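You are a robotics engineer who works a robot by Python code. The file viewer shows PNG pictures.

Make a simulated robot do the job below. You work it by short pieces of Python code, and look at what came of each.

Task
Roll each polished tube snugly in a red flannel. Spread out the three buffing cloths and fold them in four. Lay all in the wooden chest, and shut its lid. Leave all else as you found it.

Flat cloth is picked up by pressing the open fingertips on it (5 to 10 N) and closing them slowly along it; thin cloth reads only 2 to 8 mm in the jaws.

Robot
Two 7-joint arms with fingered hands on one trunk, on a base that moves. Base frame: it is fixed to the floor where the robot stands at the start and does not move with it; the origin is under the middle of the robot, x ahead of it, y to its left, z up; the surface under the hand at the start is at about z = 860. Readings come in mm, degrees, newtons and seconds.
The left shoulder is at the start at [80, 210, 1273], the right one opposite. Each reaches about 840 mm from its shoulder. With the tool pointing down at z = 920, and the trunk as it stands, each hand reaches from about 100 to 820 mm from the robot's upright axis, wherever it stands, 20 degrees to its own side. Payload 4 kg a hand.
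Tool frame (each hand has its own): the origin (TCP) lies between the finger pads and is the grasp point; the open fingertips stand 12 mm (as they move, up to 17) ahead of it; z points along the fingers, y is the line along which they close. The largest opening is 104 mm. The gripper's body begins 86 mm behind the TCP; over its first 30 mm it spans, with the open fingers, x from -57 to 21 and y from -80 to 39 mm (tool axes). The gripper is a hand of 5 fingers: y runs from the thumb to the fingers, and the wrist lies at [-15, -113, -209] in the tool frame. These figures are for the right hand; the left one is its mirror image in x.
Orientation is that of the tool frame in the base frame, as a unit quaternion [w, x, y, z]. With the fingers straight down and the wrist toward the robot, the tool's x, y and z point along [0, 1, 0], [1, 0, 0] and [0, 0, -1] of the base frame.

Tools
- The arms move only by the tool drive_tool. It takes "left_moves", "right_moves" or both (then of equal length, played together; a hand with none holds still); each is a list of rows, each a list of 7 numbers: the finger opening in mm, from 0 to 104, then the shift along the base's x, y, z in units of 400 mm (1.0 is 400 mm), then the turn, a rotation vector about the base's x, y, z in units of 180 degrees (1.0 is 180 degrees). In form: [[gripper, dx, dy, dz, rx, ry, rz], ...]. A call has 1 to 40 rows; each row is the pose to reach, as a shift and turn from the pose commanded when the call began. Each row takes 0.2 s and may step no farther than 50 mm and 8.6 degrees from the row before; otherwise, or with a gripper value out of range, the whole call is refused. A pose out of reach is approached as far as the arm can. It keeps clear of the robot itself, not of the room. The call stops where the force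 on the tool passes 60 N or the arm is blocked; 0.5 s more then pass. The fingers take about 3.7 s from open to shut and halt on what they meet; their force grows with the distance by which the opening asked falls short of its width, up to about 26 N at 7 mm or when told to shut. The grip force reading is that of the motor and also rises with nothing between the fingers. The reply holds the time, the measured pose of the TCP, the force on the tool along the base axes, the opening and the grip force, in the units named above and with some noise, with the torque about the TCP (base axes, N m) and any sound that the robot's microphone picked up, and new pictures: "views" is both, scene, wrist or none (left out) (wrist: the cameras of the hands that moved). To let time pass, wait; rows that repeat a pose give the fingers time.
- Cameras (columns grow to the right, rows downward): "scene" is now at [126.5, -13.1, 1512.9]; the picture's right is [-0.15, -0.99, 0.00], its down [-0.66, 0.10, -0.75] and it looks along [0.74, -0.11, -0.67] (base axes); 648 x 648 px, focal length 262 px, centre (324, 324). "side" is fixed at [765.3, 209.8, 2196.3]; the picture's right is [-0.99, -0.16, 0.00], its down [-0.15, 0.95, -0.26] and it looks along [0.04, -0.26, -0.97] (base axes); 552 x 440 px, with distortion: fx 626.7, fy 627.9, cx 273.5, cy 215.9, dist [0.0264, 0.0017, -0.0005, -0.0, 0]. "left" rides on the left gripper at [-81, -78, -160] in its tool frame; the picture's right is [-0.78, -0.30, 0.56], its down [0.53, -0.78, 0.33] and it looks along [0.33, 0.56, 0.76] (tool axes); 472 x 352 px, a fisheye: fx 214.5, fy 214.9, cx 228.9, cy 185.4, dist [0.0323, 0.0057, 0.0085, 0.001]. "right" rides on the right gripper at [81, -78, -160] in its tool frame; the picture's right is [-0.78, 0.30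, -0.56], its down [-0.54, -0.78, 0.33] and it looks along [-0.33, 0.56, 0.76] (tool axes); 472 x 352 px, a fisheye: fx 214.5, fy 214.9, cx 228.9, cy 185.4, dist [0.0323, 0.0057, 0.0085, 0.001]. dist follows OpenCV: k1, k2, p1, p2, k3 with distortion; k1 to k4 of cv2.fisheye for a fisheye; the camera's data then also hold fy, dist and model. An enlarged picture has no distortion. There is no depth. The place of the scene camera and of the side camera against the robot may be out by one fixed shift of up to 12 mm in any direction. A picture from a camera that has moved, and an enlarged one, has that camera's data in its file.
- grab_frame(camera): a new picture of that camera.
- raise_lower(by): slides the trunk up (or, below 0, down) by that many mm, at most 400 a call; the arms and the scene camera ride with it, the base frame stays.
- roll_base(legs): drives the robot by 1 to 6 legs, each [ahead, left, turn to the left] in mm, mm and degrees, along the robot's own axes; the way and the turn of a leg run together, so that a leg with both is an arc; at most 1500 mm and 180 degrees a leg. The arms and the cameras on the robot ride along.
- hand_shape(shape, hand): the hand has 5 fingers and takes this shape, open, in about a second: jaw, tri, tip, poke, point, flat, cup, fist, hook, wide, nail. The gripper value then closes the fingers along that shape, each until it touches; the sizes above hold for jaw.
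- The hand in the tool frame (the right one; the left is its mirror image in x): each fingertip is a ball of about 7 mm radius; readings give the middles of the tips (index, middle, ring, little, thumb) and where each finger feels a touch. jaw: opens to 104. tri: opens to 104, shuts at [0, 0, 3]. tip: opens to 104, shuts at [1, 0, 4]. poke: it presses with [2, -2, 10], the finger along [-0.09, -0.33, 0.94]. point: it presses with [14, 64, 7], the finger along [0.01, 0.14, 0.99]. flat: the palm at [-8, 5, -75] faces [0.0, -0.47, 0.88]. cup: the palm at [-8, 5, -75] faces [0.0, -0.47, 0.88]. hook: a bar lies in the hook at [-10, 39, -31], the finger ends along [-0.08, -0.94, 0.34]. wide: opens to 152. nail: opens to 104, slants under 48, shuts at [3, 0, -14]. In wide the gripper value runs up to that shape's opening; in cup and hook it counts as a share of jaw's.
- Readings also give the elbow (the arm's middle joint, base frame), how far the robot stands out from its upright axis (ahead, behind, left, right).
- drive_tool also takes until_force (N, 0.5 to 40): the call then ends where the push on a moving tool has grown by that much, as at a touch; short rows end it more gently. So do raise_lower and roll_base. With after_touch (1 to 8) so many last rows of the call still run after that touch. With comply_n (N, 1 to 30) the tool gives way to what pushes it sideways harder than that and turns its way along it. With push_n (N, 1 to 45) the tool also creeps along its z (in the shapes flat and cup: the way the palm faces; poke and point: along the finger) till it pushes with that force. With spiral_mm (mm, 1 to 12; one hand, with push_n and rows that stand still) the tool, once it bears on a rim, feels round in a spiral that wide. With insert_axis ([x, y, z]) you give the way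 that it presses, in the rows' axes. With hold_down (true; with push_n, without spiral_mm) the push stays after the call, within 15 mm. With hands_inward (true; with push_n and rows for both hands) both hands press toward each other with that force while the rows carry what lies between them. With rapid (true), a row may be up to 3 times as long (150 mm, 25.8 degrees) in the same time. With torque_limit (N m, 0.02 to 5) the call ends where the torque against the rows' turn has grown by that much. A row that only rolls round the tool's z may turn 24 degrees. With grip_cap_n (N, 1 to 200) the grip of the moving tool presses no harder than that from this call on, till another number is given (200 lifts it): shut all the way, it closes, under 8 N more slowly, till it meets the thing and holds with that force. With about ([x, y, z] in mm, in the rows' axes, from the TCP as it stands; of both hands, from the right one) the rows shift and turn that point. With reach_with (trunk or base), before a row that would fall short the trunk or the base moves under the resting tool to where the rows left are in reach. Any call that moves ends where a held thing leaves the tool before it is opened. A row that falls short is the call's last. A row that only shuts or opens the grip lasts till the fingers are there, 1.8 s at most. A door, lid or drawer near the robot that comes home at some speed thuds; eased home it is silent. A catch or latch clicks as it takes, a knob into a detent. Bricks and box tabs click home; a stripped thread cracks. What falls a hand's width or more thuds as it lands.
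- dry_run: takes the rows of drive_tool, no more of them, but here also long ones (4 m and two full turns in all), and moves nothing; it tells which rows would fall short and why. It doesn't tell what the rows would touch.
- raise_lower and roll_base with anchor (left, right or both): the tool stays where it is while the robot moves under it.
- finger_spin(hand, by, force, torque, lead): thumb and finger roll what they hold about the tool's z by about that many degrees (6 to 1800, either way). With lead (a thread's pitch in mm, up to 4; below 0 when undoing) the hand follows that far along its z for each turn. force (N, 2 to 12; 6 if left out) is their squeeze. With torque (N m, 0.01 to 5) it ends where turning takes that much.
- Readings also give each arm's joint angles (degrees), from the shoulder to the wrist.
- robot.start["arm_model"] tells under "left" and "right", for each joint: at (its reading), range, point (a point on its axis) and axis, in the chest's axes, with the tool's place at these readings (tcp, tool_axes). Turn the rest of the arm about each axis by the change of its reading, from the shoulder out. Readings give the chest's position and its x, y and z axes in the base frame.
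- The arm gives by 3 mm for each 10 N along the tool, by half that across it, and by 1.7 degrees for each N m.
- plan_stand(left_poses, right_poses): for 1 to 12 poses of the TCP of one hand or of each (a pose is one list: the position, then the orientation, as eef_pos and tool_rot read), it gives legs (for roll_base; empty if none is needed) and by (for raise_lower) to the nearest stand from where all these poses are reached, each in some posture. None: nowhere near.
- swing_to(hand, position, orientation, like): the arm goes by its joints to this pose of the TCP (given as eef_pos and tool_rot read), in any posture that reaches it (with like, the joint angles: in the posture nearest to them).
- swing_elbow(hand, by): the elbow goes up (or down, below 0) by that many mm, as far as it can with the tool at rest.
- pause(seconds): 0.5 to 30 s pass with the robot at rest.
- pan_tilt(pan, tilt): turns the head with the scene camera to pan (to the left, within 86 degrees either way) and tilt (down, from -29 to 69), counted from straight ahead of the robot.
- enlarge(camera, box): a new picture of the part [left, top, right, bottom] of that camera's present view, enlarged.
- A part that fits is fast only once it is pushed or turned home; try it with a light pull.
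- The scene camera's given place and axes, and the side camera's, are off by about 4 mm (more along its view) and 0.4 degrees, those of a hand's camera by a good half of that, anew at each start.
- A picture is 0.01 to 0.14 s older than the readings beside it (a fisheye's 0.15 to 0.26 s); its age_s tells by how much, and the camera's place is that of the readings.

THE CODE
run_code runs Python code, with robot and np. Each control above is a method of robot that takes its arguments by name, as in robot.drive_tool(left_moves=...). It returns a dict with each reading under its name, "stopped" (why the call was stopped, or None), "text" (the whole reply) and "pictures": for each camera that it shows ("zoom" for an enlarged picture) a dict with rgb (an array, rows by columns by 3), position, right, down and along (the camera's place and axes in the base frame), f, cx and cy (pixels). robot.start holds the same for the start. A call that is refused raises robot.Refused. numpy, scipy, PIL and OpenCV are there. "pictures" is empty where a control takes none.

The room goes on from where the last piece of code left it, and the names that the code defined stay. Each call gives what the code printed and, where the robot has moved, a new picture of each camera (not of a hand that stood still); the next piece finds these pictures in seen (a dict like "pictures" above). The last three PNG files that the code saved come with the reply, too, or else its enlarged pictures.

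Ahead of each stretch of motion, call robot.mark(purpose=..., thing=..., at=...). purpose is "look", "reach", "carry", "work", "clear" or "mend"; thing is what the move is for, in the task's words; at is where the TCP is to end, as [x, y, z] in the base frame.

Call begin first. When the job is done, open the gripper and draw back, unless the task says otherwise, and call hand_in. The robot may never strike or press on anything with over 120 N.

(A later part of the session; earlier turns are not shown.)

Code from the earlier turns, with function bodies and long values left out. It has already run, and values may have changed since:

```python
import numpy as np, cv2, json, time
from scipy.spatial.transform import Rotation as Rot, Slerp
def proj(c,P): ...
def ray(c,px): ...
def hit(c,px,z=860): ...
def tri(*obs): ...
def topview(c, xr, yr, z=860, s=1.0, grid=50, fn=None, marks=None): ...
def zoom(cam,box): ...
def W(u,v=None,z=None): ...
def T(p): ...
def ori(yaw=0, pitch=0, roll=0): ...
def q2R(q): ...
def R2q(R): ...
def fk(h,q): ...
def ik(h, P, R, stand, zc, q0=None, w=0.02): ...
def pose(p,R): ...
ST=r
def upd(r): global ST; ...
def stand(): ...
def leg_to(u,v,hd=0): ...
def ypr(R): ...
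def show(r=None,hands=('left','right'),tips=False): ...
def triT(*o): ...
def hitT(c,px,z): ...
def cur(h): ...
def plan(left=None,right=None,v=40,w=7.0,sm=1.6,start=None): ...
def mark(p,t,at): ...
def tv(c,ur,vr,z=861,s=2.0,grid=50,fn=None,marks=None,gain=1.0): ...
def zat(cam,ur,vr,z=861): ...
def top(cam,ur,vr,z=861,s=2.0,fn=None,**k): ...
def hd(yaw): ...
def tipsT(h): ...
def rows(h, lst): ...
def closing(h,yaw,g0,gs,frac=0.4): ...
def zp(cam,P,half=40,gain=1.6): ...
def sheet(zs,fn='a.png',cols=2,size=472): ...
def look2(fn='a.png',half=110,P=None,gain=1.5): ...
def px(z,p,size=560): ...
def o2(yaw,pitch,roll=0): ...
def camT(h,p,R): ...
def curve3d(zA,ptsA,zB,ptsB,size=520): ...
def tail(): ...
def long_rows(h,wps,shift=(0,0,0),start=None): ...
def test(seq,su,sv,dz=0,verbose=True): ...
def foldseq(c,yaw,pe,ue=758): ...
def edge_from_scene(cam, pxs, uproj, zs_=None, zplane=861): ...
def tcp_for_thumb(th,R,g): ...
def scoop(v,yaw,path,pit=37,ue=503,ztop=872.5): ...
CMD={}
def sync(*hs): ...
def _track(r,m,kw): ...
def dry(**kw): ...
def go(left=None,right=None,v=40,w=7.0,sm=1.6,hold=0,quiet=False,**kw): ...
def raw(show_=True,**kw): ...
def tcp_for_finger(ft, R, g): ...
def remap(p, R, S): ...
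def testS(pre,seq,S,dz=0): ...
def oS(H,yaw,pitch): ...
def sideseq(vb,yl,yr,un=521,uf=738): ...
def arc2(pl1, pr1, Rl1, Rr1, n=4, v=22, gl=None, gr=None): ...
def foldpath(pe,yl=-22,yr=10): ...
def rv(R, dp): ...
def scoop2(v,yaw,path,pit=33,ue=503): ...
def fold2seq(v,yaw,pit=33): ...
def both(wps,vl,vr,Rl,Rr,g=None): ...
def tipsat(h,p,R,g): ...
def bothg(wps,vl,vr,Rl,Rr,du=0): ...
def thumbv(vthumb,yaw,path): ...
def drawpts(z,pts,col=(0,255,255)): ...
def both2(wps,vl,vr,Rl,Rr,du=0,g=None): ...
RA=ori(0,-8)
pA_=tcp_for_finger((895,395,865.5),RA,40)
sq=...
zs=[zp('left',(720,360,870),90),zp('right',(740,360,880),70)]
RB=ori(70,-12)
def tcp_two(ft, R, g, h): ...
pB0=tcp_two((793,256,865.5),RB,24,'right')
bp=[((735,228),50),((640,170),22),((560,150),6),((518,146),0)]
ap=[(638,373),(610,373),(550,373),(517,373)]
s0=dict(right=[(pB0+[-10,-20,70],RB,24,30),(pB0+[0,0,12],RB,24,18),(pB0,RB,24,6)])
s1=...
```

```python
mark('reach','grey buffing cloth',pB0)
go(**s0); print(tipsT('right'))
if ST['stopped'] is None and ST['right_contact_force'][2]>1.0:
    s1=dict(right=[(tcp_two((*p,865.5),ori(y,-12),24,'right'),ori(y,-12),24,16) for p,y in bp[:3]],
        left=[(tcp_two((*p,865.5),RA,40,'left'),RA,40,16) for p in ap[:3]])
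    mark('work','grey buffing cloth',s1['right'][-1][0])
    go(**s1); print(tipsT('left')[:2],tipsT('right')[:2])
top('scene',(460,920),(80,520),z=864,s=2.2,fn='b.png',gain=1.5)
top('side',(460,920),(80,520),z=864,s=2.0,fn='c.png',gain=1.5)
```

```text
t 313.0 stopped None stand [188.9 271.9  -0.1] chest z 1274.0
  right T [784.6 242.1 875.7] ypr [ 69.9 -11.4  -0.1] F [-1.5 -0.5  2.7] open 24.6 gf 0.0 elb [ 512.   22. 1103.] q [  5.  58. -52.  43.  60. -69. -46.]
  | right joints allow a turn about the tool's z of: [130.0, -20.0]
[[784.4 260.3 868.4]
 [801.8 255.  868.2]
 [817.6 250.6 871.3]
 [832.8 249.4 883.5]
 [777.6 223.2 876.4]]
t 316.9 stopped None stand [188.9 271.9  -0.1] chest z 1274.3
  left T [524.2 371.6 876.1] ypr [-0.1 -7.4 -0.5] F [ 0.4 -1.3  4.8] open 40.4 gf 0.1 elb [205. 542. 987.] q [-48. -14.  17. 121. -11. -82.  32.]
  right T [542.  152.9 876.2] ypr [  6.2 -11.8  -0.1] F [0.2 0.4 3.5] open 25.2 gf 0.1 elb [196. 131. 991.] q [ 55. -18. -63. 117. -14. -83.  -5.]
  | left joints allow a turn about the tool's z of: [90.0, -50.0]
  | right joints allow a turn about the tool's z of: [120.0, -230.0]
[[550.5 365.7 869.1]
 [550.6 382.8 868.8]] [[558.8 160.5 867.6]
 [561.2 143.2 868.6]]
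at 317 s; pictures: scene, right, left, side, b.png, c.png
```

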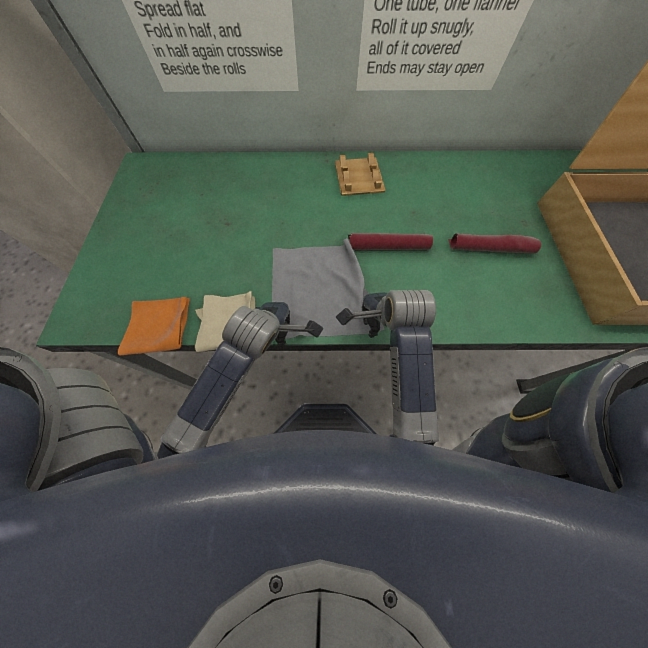

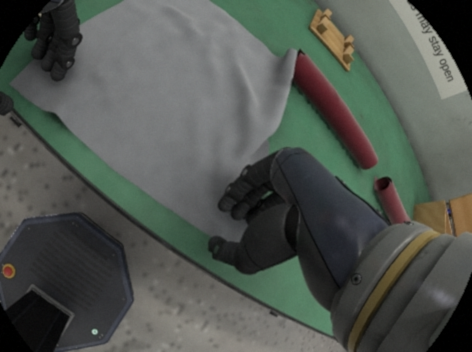

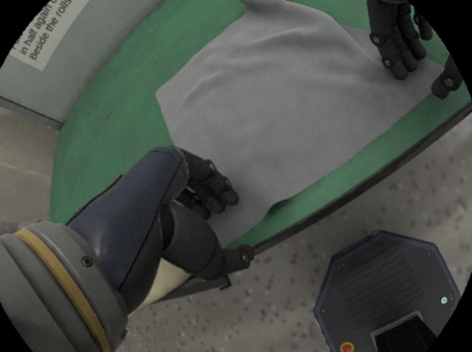

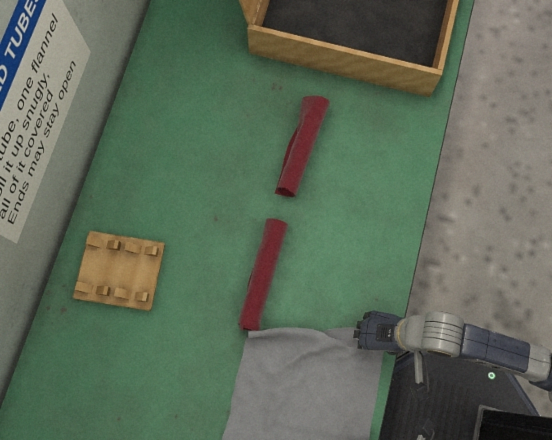

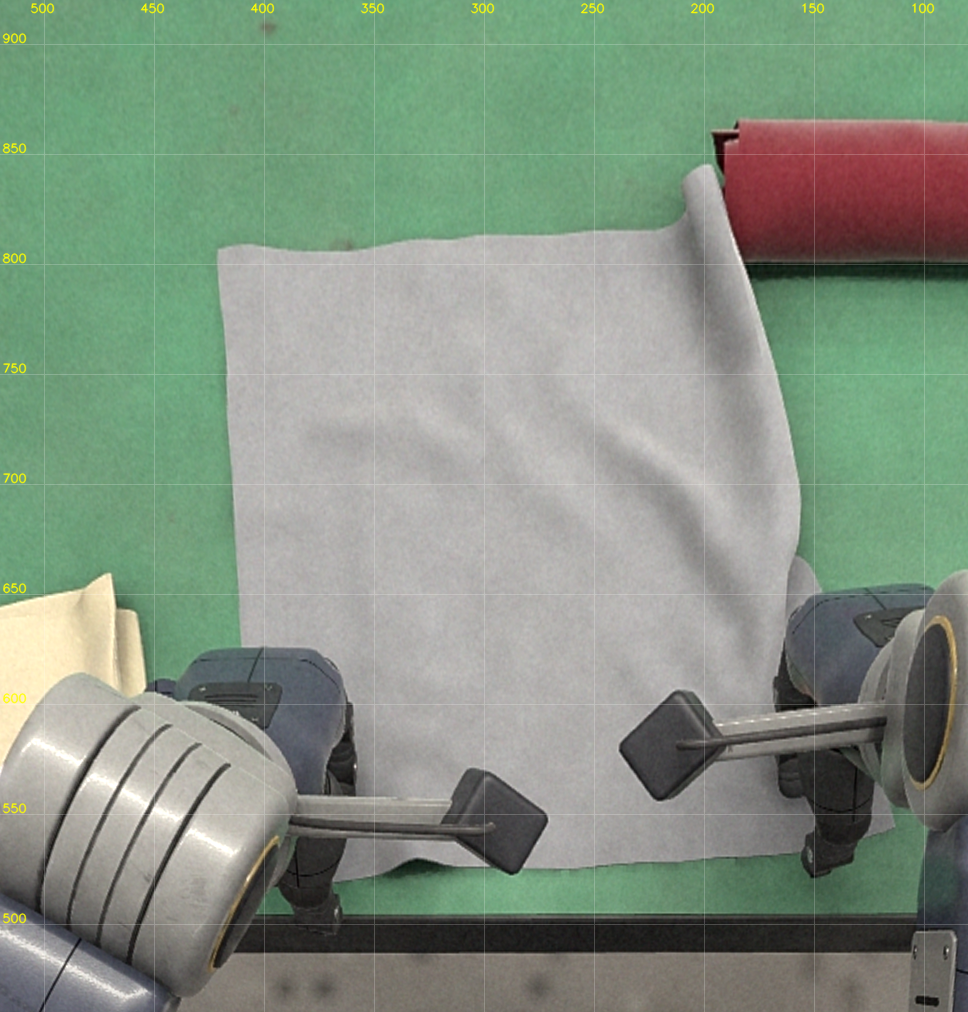

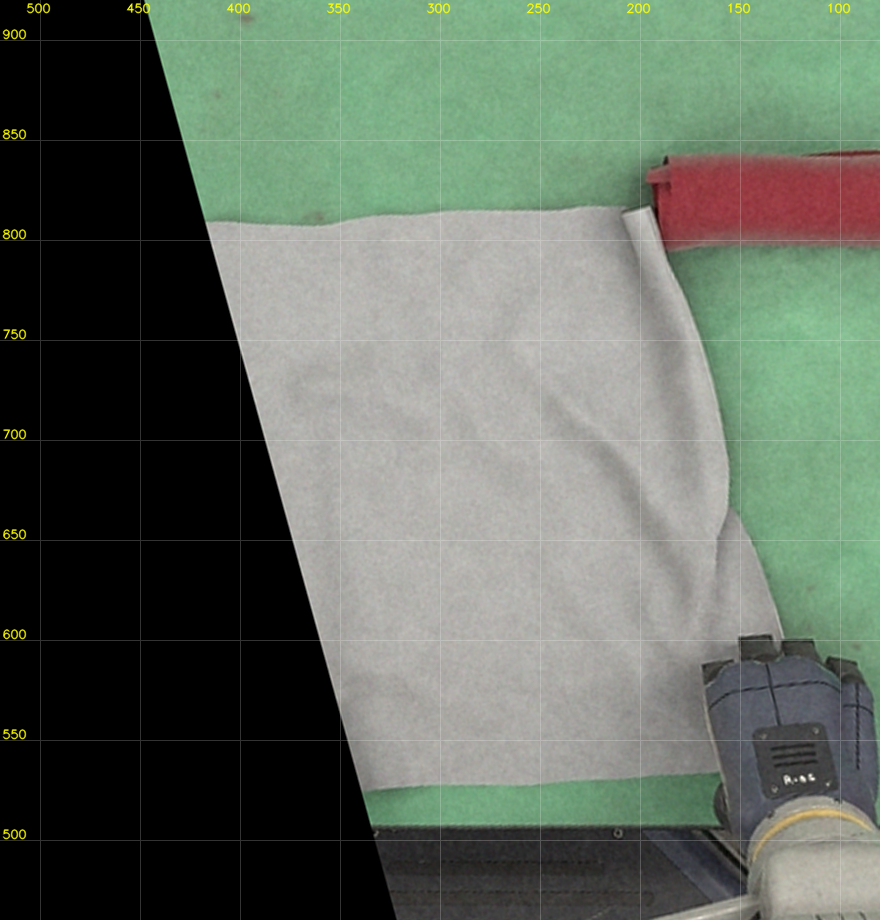

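```python
Rq=ori(-7,-12)
s1=dict(right=[(tcp_two((512.5,144,865.5),Rq,24,'right'),Rq,24,8)],left=[(tcp_two((515,373,865.5),RA,40,'left'),RA,40,8)])
mark('work','grey buffing cloth',s1['right'][-1][0])
dry(**s1)
go(**s1); print(tipsT('left')[:2],tipsT('right')[:2])
top('scene',(440,900),(60,500),z=864,s=2.2,fn='b.png',gain=1.5)
top('side',(440,900),(60,500),z=864,s=2.0,fn='c.png',gain=1.5)
```

```text
8 rows: every row is in reach
t 319.4 stopped None stand [188.9 271.9  -0.1] chest z 1273.8
  left T [489.  371.9 876.2] ypr [ 0.1 -7.4 -0.2] F [ 0.3 -0.3  3. ] open 40.4 gf 0.1 elb [ 189.  574. 1000.] q [-52. -20.  14. 125. -14. -82.  40.]
  right T [495.  150.2 876.3] ypr [ -6.8 -11.4   0.1] F [-0.9  0.   4.4] open 24.4 gf 0.0 elb [ 138.  128. 1011.] q [ 33. -26. -46. 124. -24. -79.  11.]
  | left joints allow a turn about the tool's z of: [90.0, -50.0]
  | right joints allow a turn about the tool's z of: [130.0, -100.0]
[[515.4 366.1 869.2]
 [515.4 383.2 868.9]] [[513.1 153.8 867.9]
 [511.6 136.5 868.8]]
at 319 s; pictures: scene, right, left, side, b.png, c.png
```

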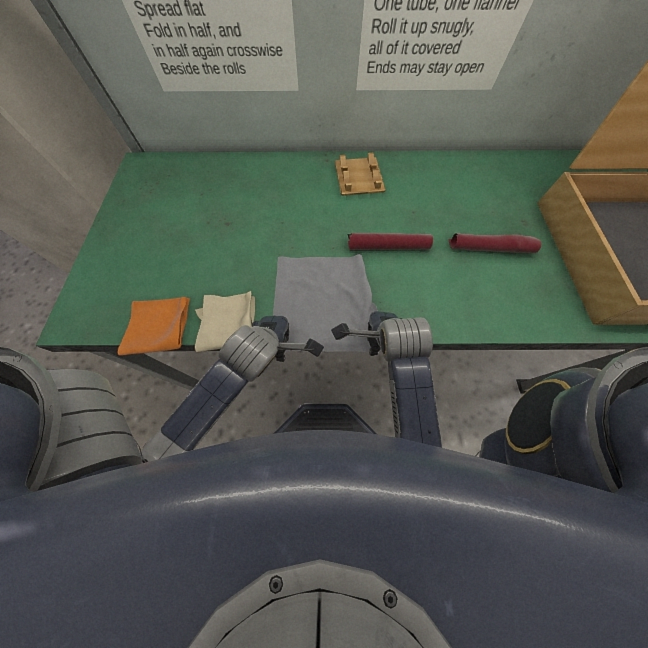

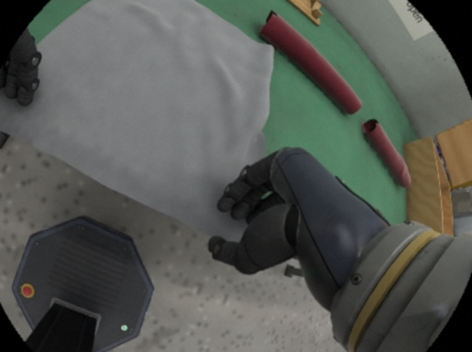

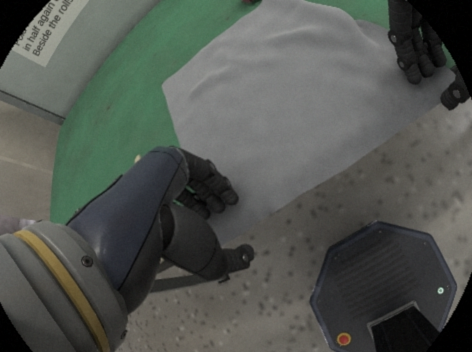

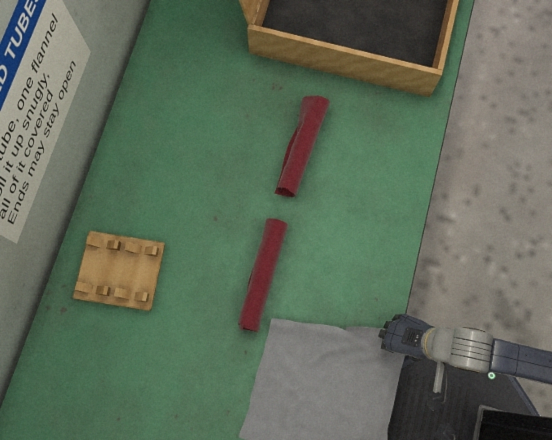

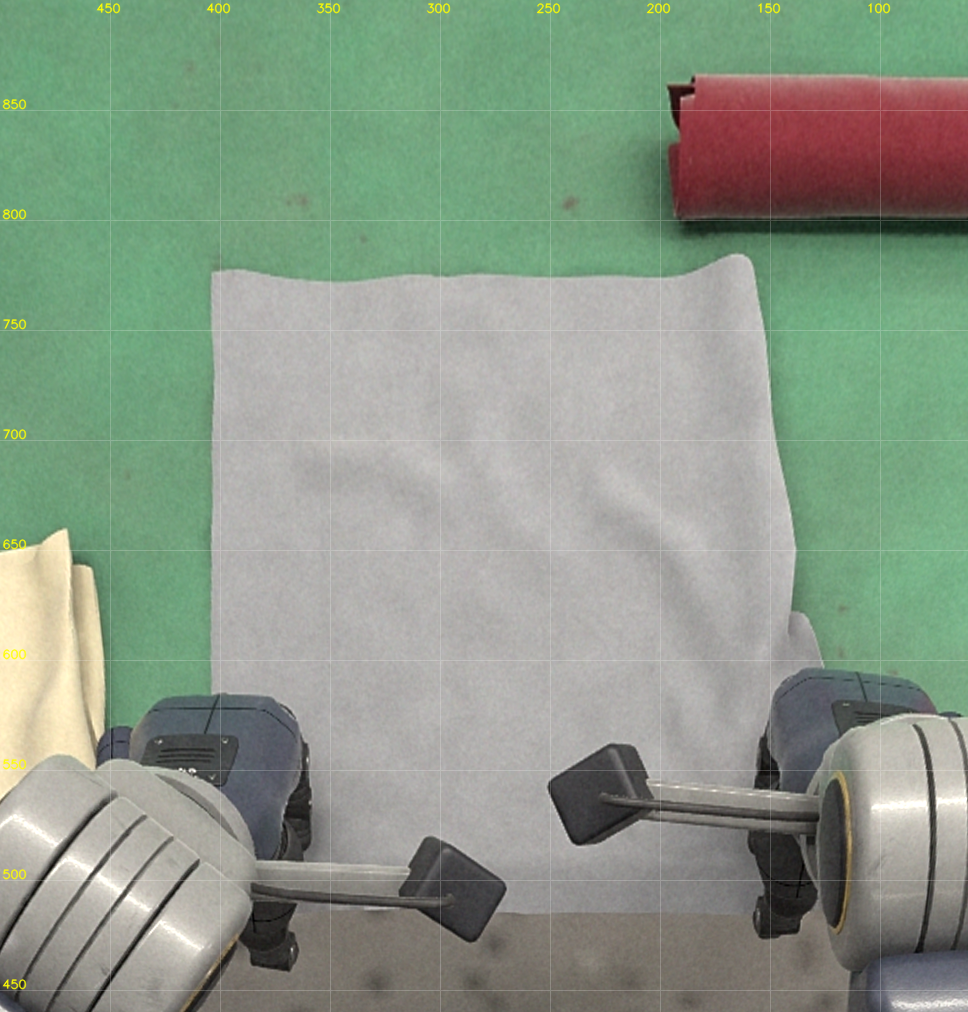

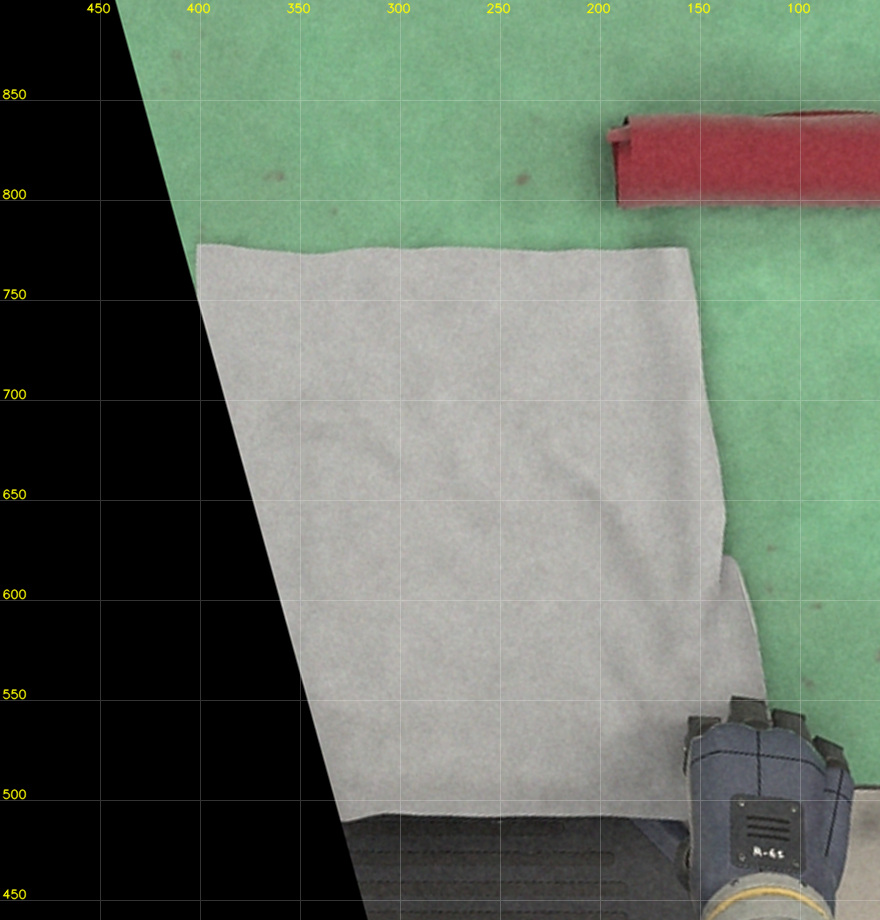

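```python
mark('clear','grey buffing cloth',CMD['left'][0]+[0,0,22])
go(left=[(CMD['left'][0]+[0,0,8],None,None,8),(CMD['left'][0]+[4,-3,24],ori(-3,2),52,12)],right=[(CMD['right'][0]+[0,0,8],None,None,8),(CMD['right'][0]+[2,0,24],ori(0,0),42,12)],sm=1.0,quiet=True)
mark('reach','grey buffing cloth',(375,360,900))
r=upd(robot.roll_base(legs=[leg_to(70,260,0)])); sync(); show()
z1=top('scene',(440,900),(60,500),z=862,s=2.2,fn='b.png',gain=1.5)
zs=[zp('left',(490,360,855),60),zp('right',(490,150,855),60)]; sheet(zs,'a.png',size=560)
```

```text
t 323.8 stopped None stand [ 71.6 254.8   0. ] chest z 1274.8
  left T [372.2 357.9 898.2] ypr [-3.  2. -0.] F [-2.1 -1.  -0.9] open 51.0 gf 0.1 elb [  59.  591. 1016.] q [-54. -27.   9. 130. -23. -75.  45.]
  right T [377.4 139.1 897.9] ypr [-0.   0.  -0.2] F [ 0.  -2.1  0.1] open 39.6 gf 0.0 elb [ -28.  106. 1039.] q [ 21. -35. -35. 130. -23. -63.   6.]
at 324 s; pictures: scene, right, left, side, b.png, a.png
```

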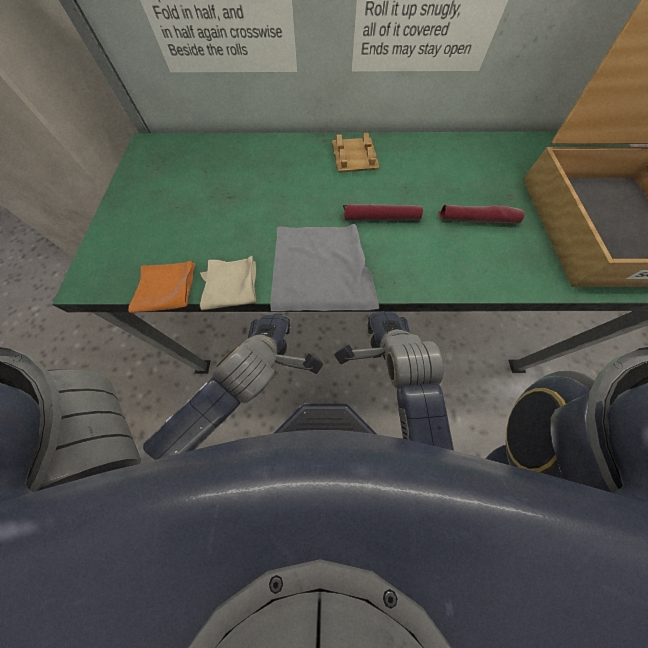

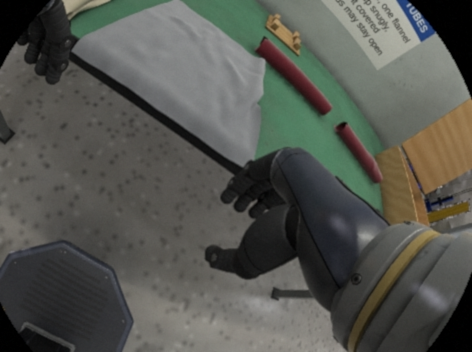

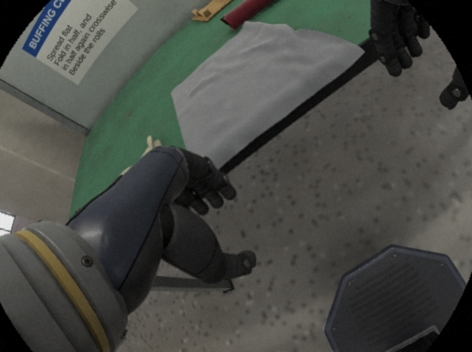

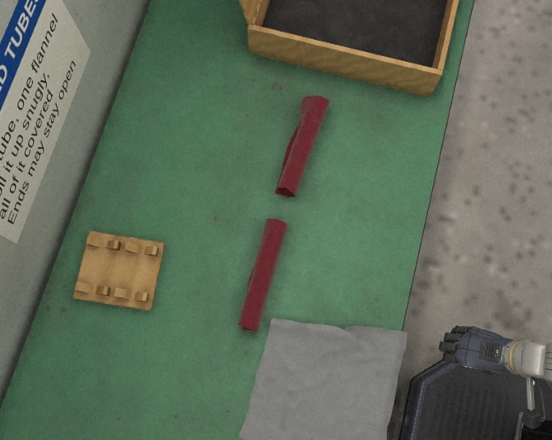

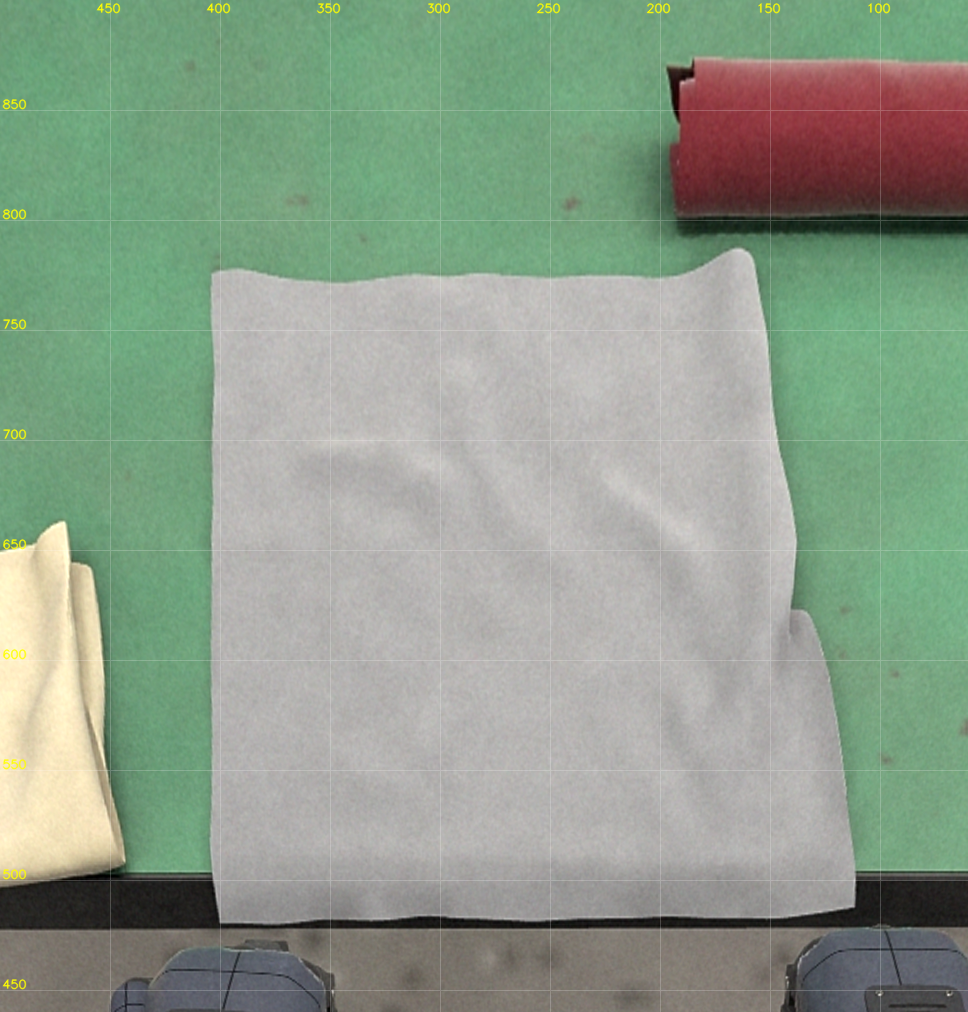

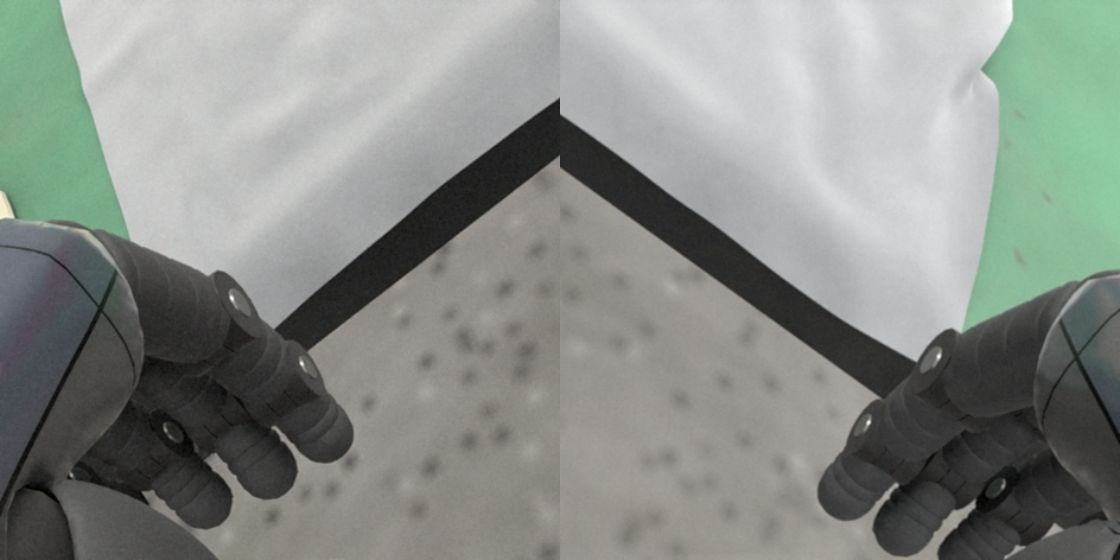

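```python
k=zs[0]['rgb'].shape[1]/560
print(edge_from_scene(zs[0],[(277*k,330*k),(330*k,280*k),(440*k,188*k)],482,z1))
print(edge_from_scene(zs[1],[(355*k,359*k),(300*k,328*k),(240*k,287*k),(150*k,222*k)],483.5,z1))
vL,vR=367,146
pA=((-36,829,74,25),(-10,831,68,10))
sq=dict(left=scoop2(vL,-10,pA),right=scoop2(vR,10,pA))
dry(**sq,sm=1.0)
m=plan(start=CMD,**sq,sm=1.0)
for a in m['left_moves']:
    p=CMD['left'][0]+T(np.array(a[1:4])*400); R=Rot.from_rotvec(np.array(a[4:])*np.pi)*CMD['left'][1]; print(tipsat('left',p,R,a[0])[[1,4]].tolist())
```

```text
[[490.9 372.8 843.6]
 [488.  346.8 849.2]
 [486.7 302.4 851.7]]
[[486.3 120.1 855.4]
 [490.7 138.  847. ]
 [492.2 160.7 844. ]
 [492.9 194.4 842.7]]
9 rows: every row is in reach
[[420.0, 367.0, 893.0], [348.0, 360.0, 889.0]]
[[445.0, 366.0, 889.0], [370.0, 362.0, 878.0]]
[[470.0, 366.0, 886.0], [393.0, 363.0, 866.0]]
[[494.0, 366.0, 883.0], [416.0, 364.0, 854.0]]
[[518.0, 365.0, 880.0], [439.0, 366.0, 842.0]]
[[539.0, 365.0, 877.0], [463.0, 367.0, 831.0]]
[[550.0, 365.0, 875.0], [477.0, 367.0, 830.0]]
[[559.0, 366.0, 875.0], [488.0, 367.0, 831.0]]
[[564.0, 366.0, 875.0], [492.0, 367.0, 831.0]]
at 324 s; pictures: scene, side
```

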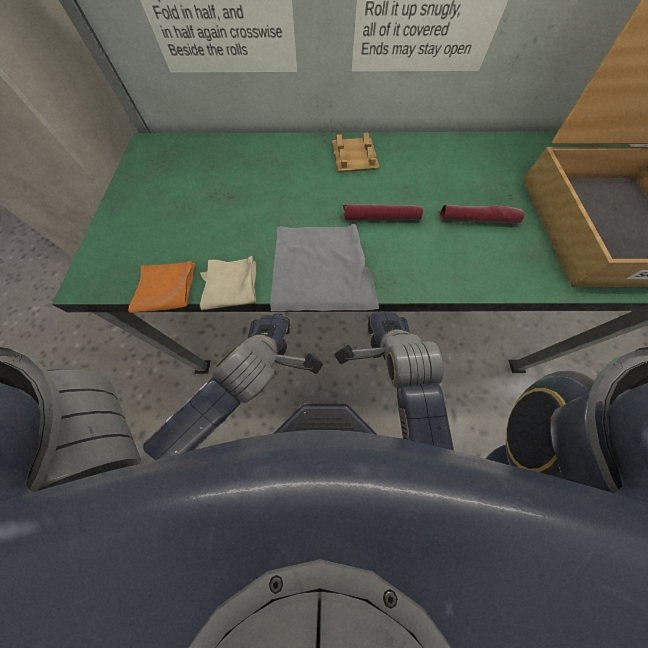

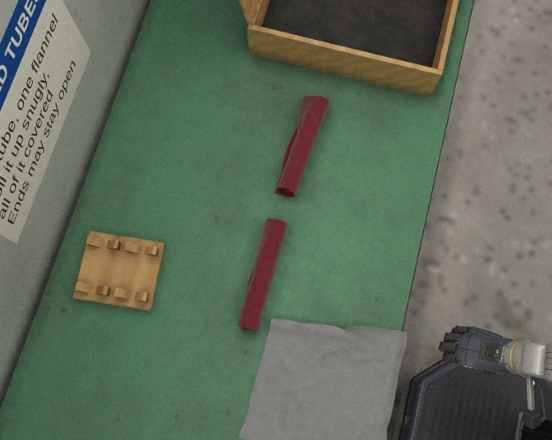

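```python
pA=((-36,828,76,25),(-10,830,70,10))
pB=((-10.5,841,58,5),(-12.5,852,46,5),(-13,862,38,5),(-9,871,32,5))
mark('reach','grey buffing cloth',(510,364,884))
go(left=scoop2(vL,-10,pA),right=scoop2(vR,10,pA),sm=1.0,quiet=True)
print(tipsT('left')[[0,4]],tipsT('right')[[0,4]])
go(left=scoop2(vL,-10,pB),right=scoop2(vR,10,pB),sm=1.0)
print(tipsT('left')[[0,4]],tipsT('right')[[0,4]])
zs=[zp('left',(495,vL,875),55),zp('right',(495,vR,875),55),zp('right',(495,vL,875),25),zp('left',(495,vR,875),25)]; sheet(zs,'a.png',size=480)
```

```text
[[563.5 348.5 874.5]
 [493.7 367.2 829. ]] [[554.2 162.2 868.7]
 [497.5 146.7 832.5]]
t 329.2 stopped None stand [ 71.6 254.8   0. ] chest z 1275.0
  left T [513.8 364.  885.5] ypr [-9.7 32.9 -0.1] F [-1.1 -0.3 -3.3] open 30.3 gf 0.0 elb [  54.  573. 1010.] q [-50. -24.  20. 107. -46. -25.  59.]
  right T [513.  149.  886.4] ypr [10.1 33.  -0. ] F [ 1.6 -0.2  0.4] open 28.2 gf 0.1 elb [  12.   51. 1008.] q [  2. -24. -12. 108.  -2. -15.  -3.]
  | left joints allow a turn about the tool's z of: [50.0, -300.0]
  | right joints allow a turn about the tool's z of: [10.0, -90.0]
[[531.9 354.8 893.9]
 [500.  365.3 874.2]] [[529.7 158.  893.9]
 [501.6 148.3 878.5]]
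at 329 s; pictures: scene, right, left, side, a.png
```

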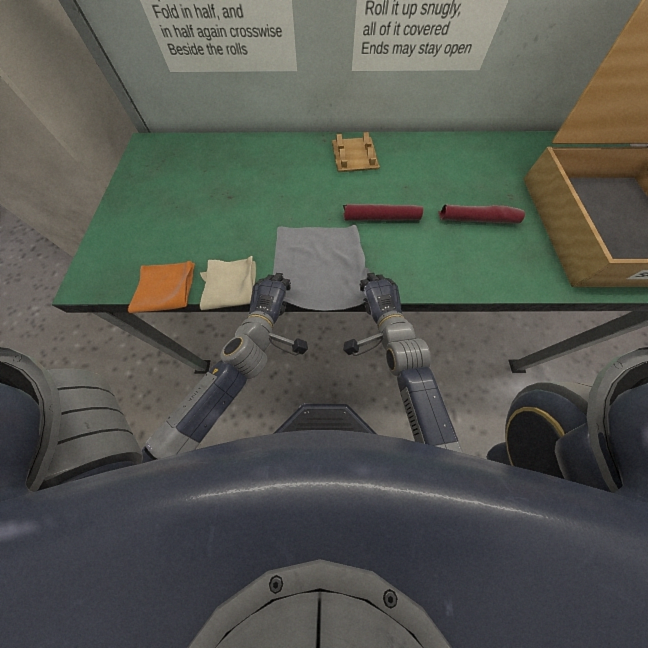

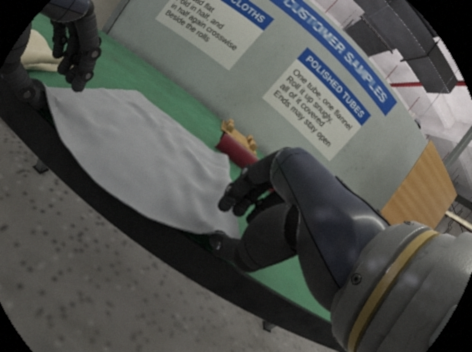

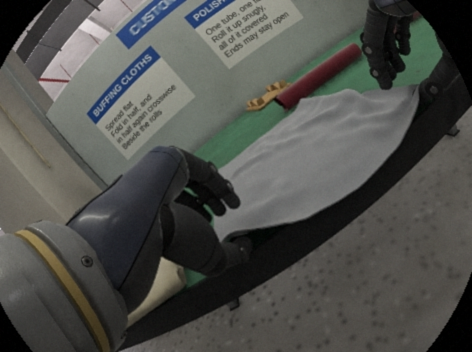

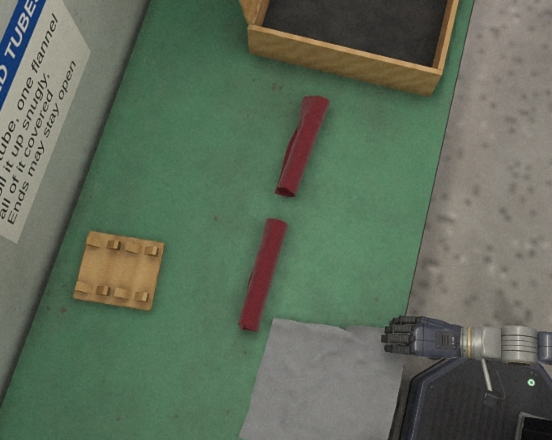

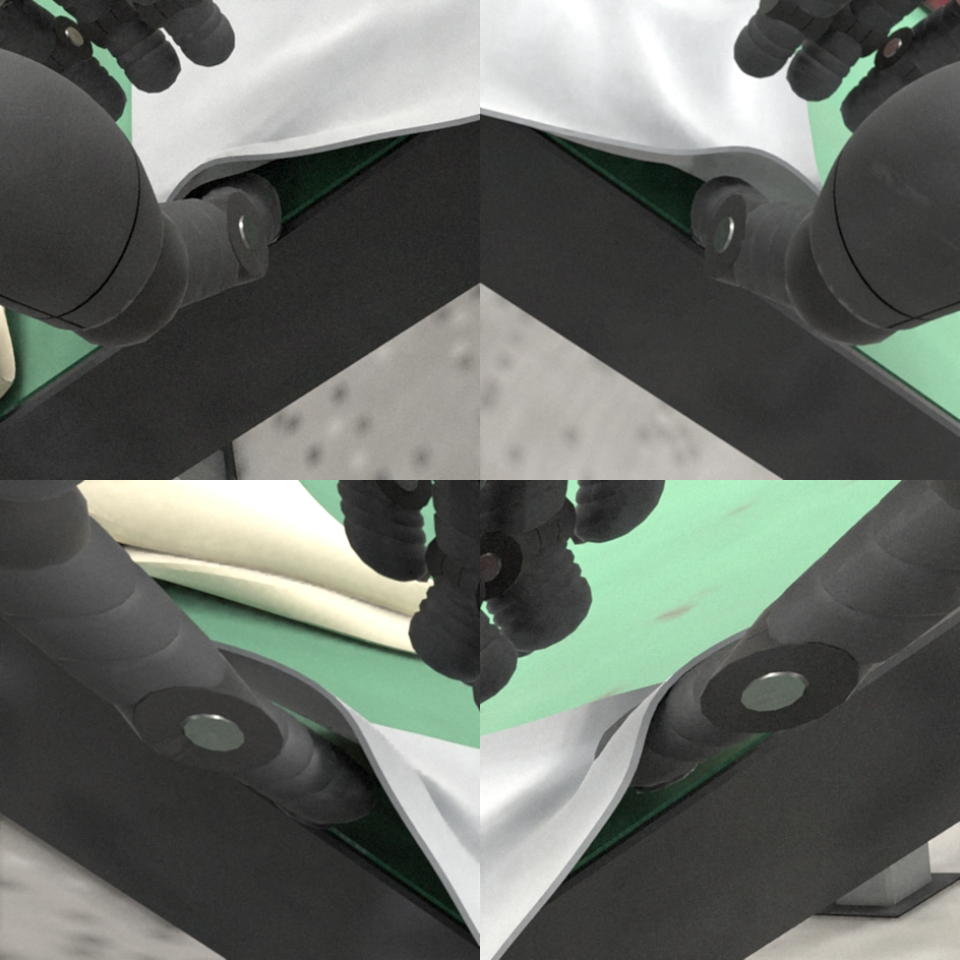

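```python
RL=ori(-10,33); RR=ori(10,33)
go(left=scoop2(vL,-10,((-2,872,29,5),))+[((507,vL-1.5,878),RL,0,5)],right=scoop2(vR,10,((-2,872,29,5),))+[((507,vR+1.5,878),RR,0,5)],sm=1.0,hold=3,grip_cap_n=18)
zs=[zp('left',(505,vL,878),55),zp('right',(505,vR,878),55),zp('right',(505,vL,878),25),zp('left',(505,vR,878),25)]; sheet(zs,'a.png',size=480)
```

```text
t 332.2 stopped None stand [ 71.6 254.8   0. ] chest z 1275.1
  left T [508.1 365.5 877.3] ypr [-9.8 33.   0. ] F [-2.2 -1.1 -2. ] open 0.0 gf 18.3 elb [  50.  576. 1013.] q [-50. -26.  19. 106. -50. -25.  64.]
  right T [507.7 147.5 878.1] ypr [10.1 33.  -0. ] F [-1.1 -0.3 -1.2] open 0.0 gf 18.1 elb [   7.   49. 1011.] q [  2. -25. -11. 107.  -2. -13.  -3.]
  | left_mean force: [-1.83, -1.07, -1.2]
  | right_mean force: [-0.97, -0.16, -0.95]
  | left joints allow a turn about the tool's z of: [50.0, -160.0]
  | right joints allow a turn about the tool's z of: [10.0, 0.0]
at 332 s; pictures: scene, right, left, side, a.png
```

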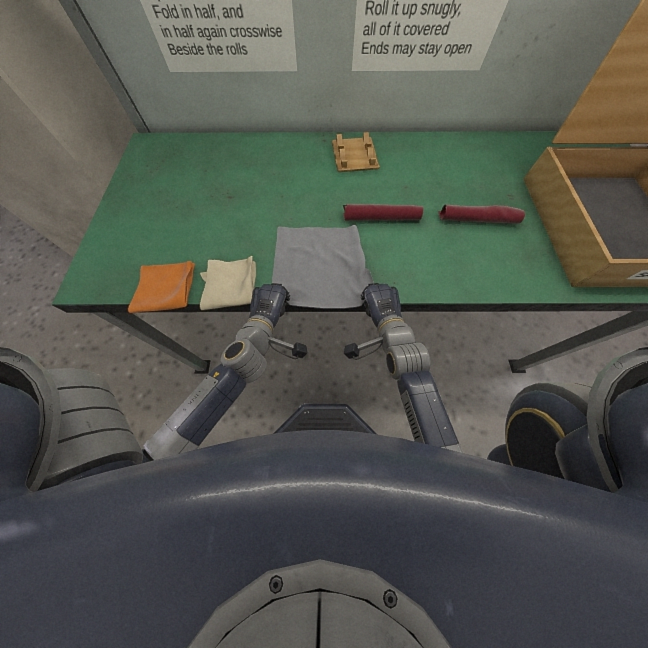

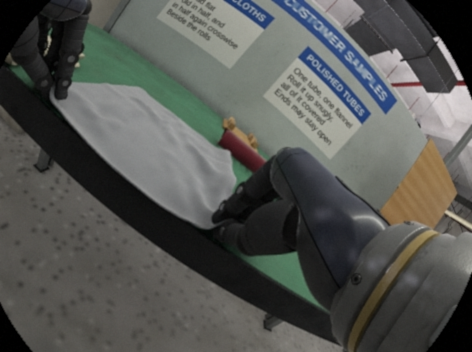

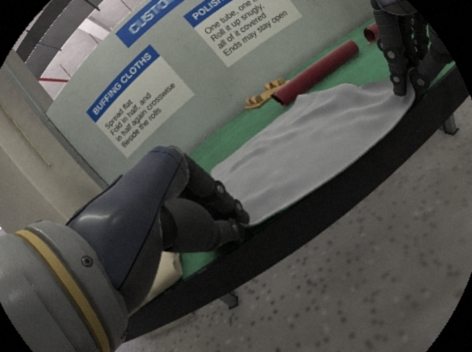

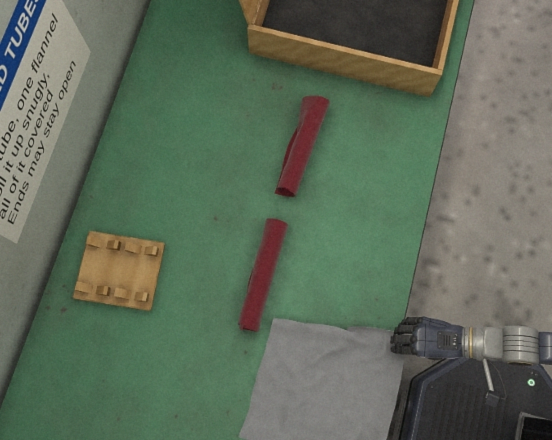

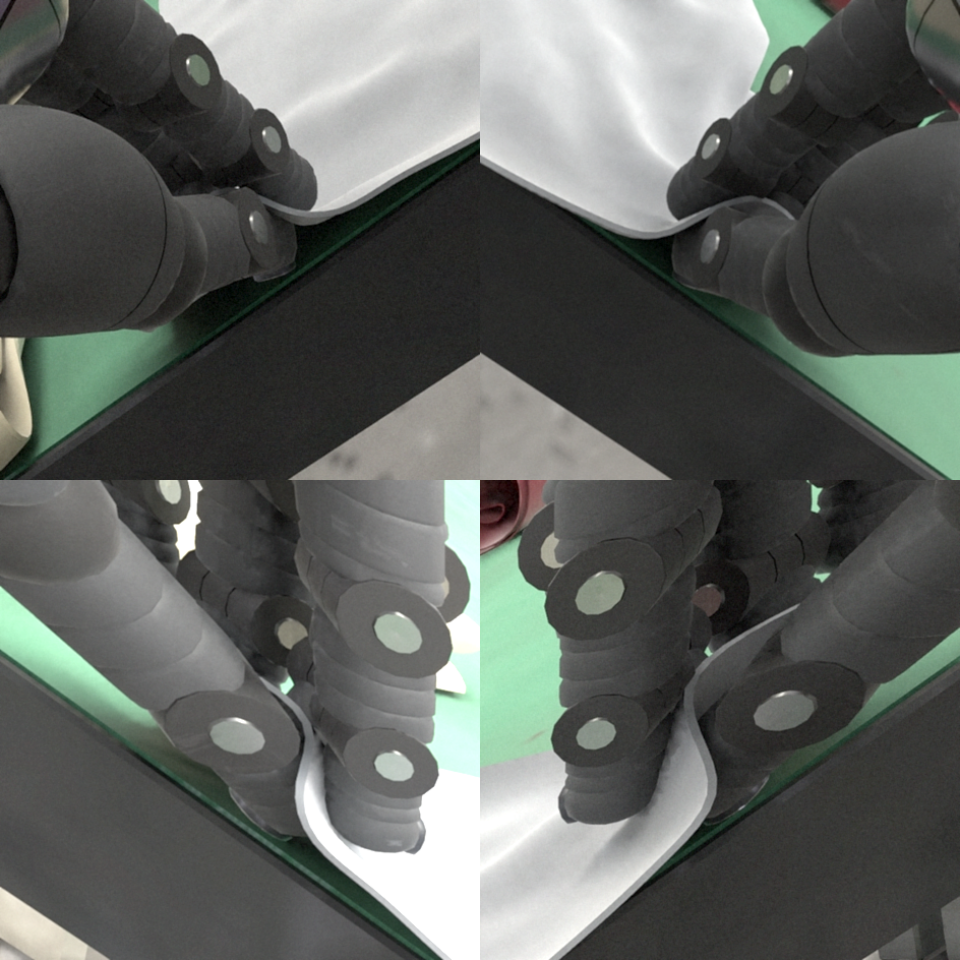

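```python
seq=dict(left=[((520,365.5,915),RL,None,14),((620,366,1055),ori(-10,29),None,30),((745,366,1172),ori(-10,25),None,30)],
         right=[((520,147.5,915),RR,None,14),((620,147,1055),ori(10,29),None,30),((745,147,1172),ori(10,25),None,30)])
mark('work','grey buffing cloth',(745,366,1172))
dry(**seq)
go(**seq)
zs=[zp('left',(745,260,1020),110),zp('right',(745,260,1020),110),zp('scene',(745,256,1020),90),zp('side',(745,256,1020),90)]; sheet(zs,'a.png',size=480)
```

```text
16 rows: every row is in reach
t 336.1 stopped None stand [ 71.6 254.8   0. ] chest z 1274.4
  left T [ 746.5  365.9 1171.6] ypr [-9.8 25.2  0. ] F [ 0.2 -1.5 -2.2] open 0.0 gf 18.5 elb [ 352.  308. 1121.] q [-36.  62.  43.  86. -19. -72. -27.]
  right T [ 746.1  146.  1172.1] ypr [10.1 25.2  0.1] F [-0.  -0.5 -2.2] open 0.0 gf 17.9 elb [ 378.   42. 1079.] q [  1.  53. -11.  86.   8. -76.   4.]
  | left joints allow a turn about the tool's z of: [120.0, -130.0]
  | right joints allow a turn about the tool's z of: [130.0, -120.0]
at 336 s; pictures: scene, right, left, side, a.png
```

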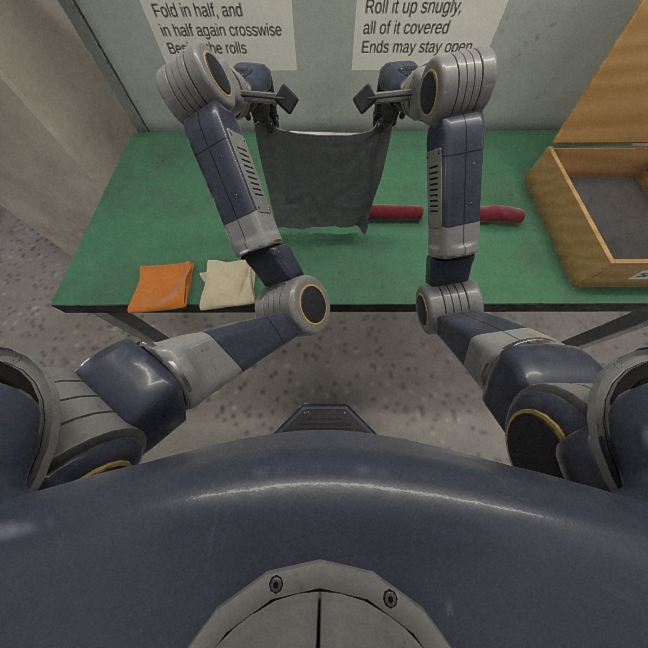

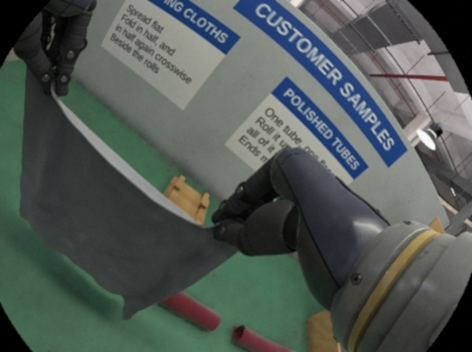

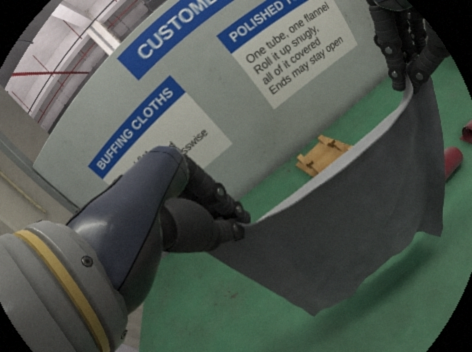

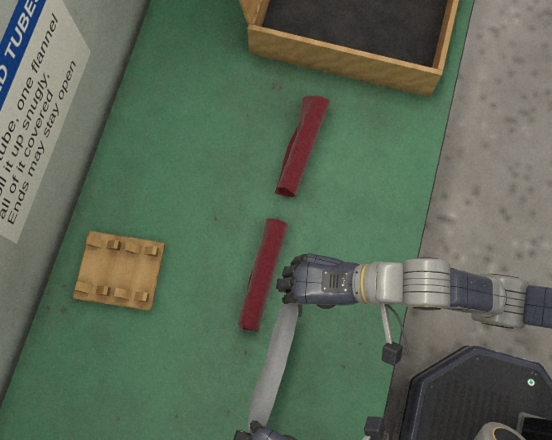

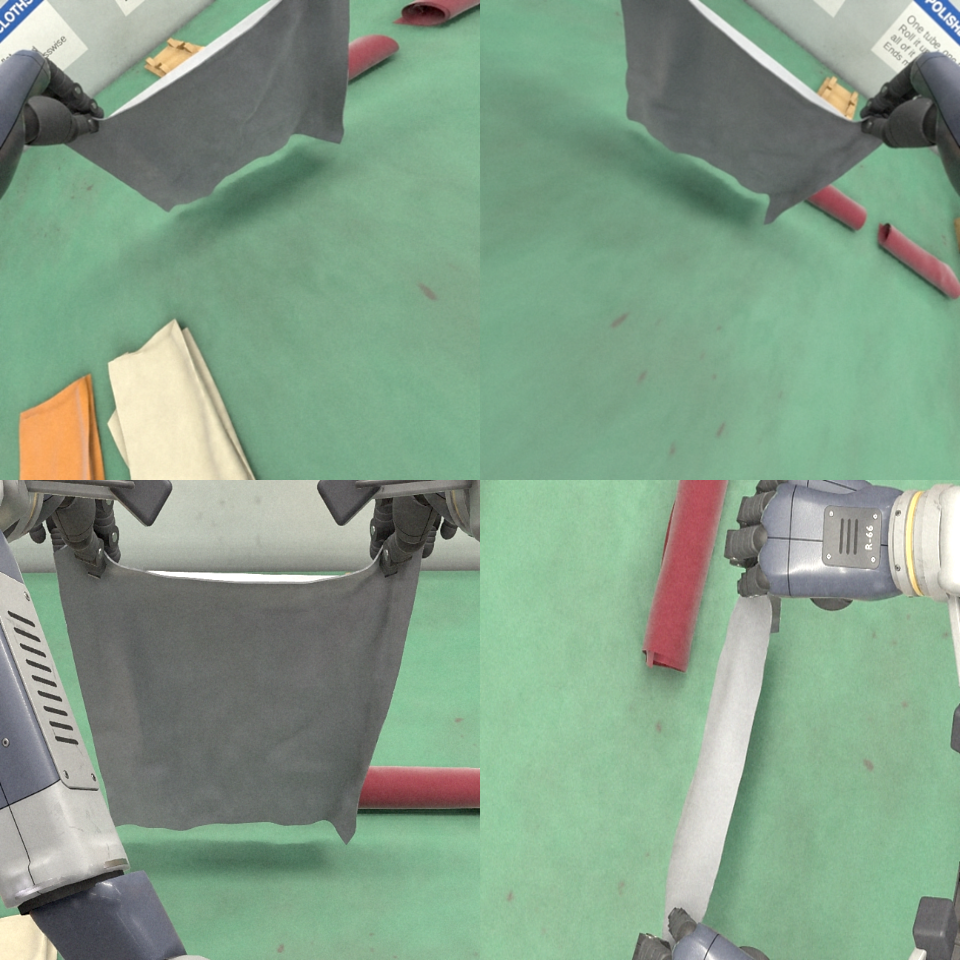

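```python
print('BR',triT(px(zs[0],(340,143),480),px(zs[1],(765-480,224),480),px(zs[2],(347,845-480),480)))
print('BL',triT(px(zs[0],(170,211),480),px(zs[1],(628-480,120),480)))
A=zp('left',(730,140,920),35,2.0); B=zp('right',(730,140,920),35,2.0); C=zp('scene',(730,150,920),25,2.0); D=zp('side',(730,140,900),25,1.6)
sheet([A,B,C,D],'a.png',size=480)
```

```text
BR (array([725.1, 138.4, 887.7]), array([1.9, 0.7, 1.5]))
BL (array([752. , 396.3, 897.2]), array([2., 2.]))
at 339 s; pictures: a.png
```

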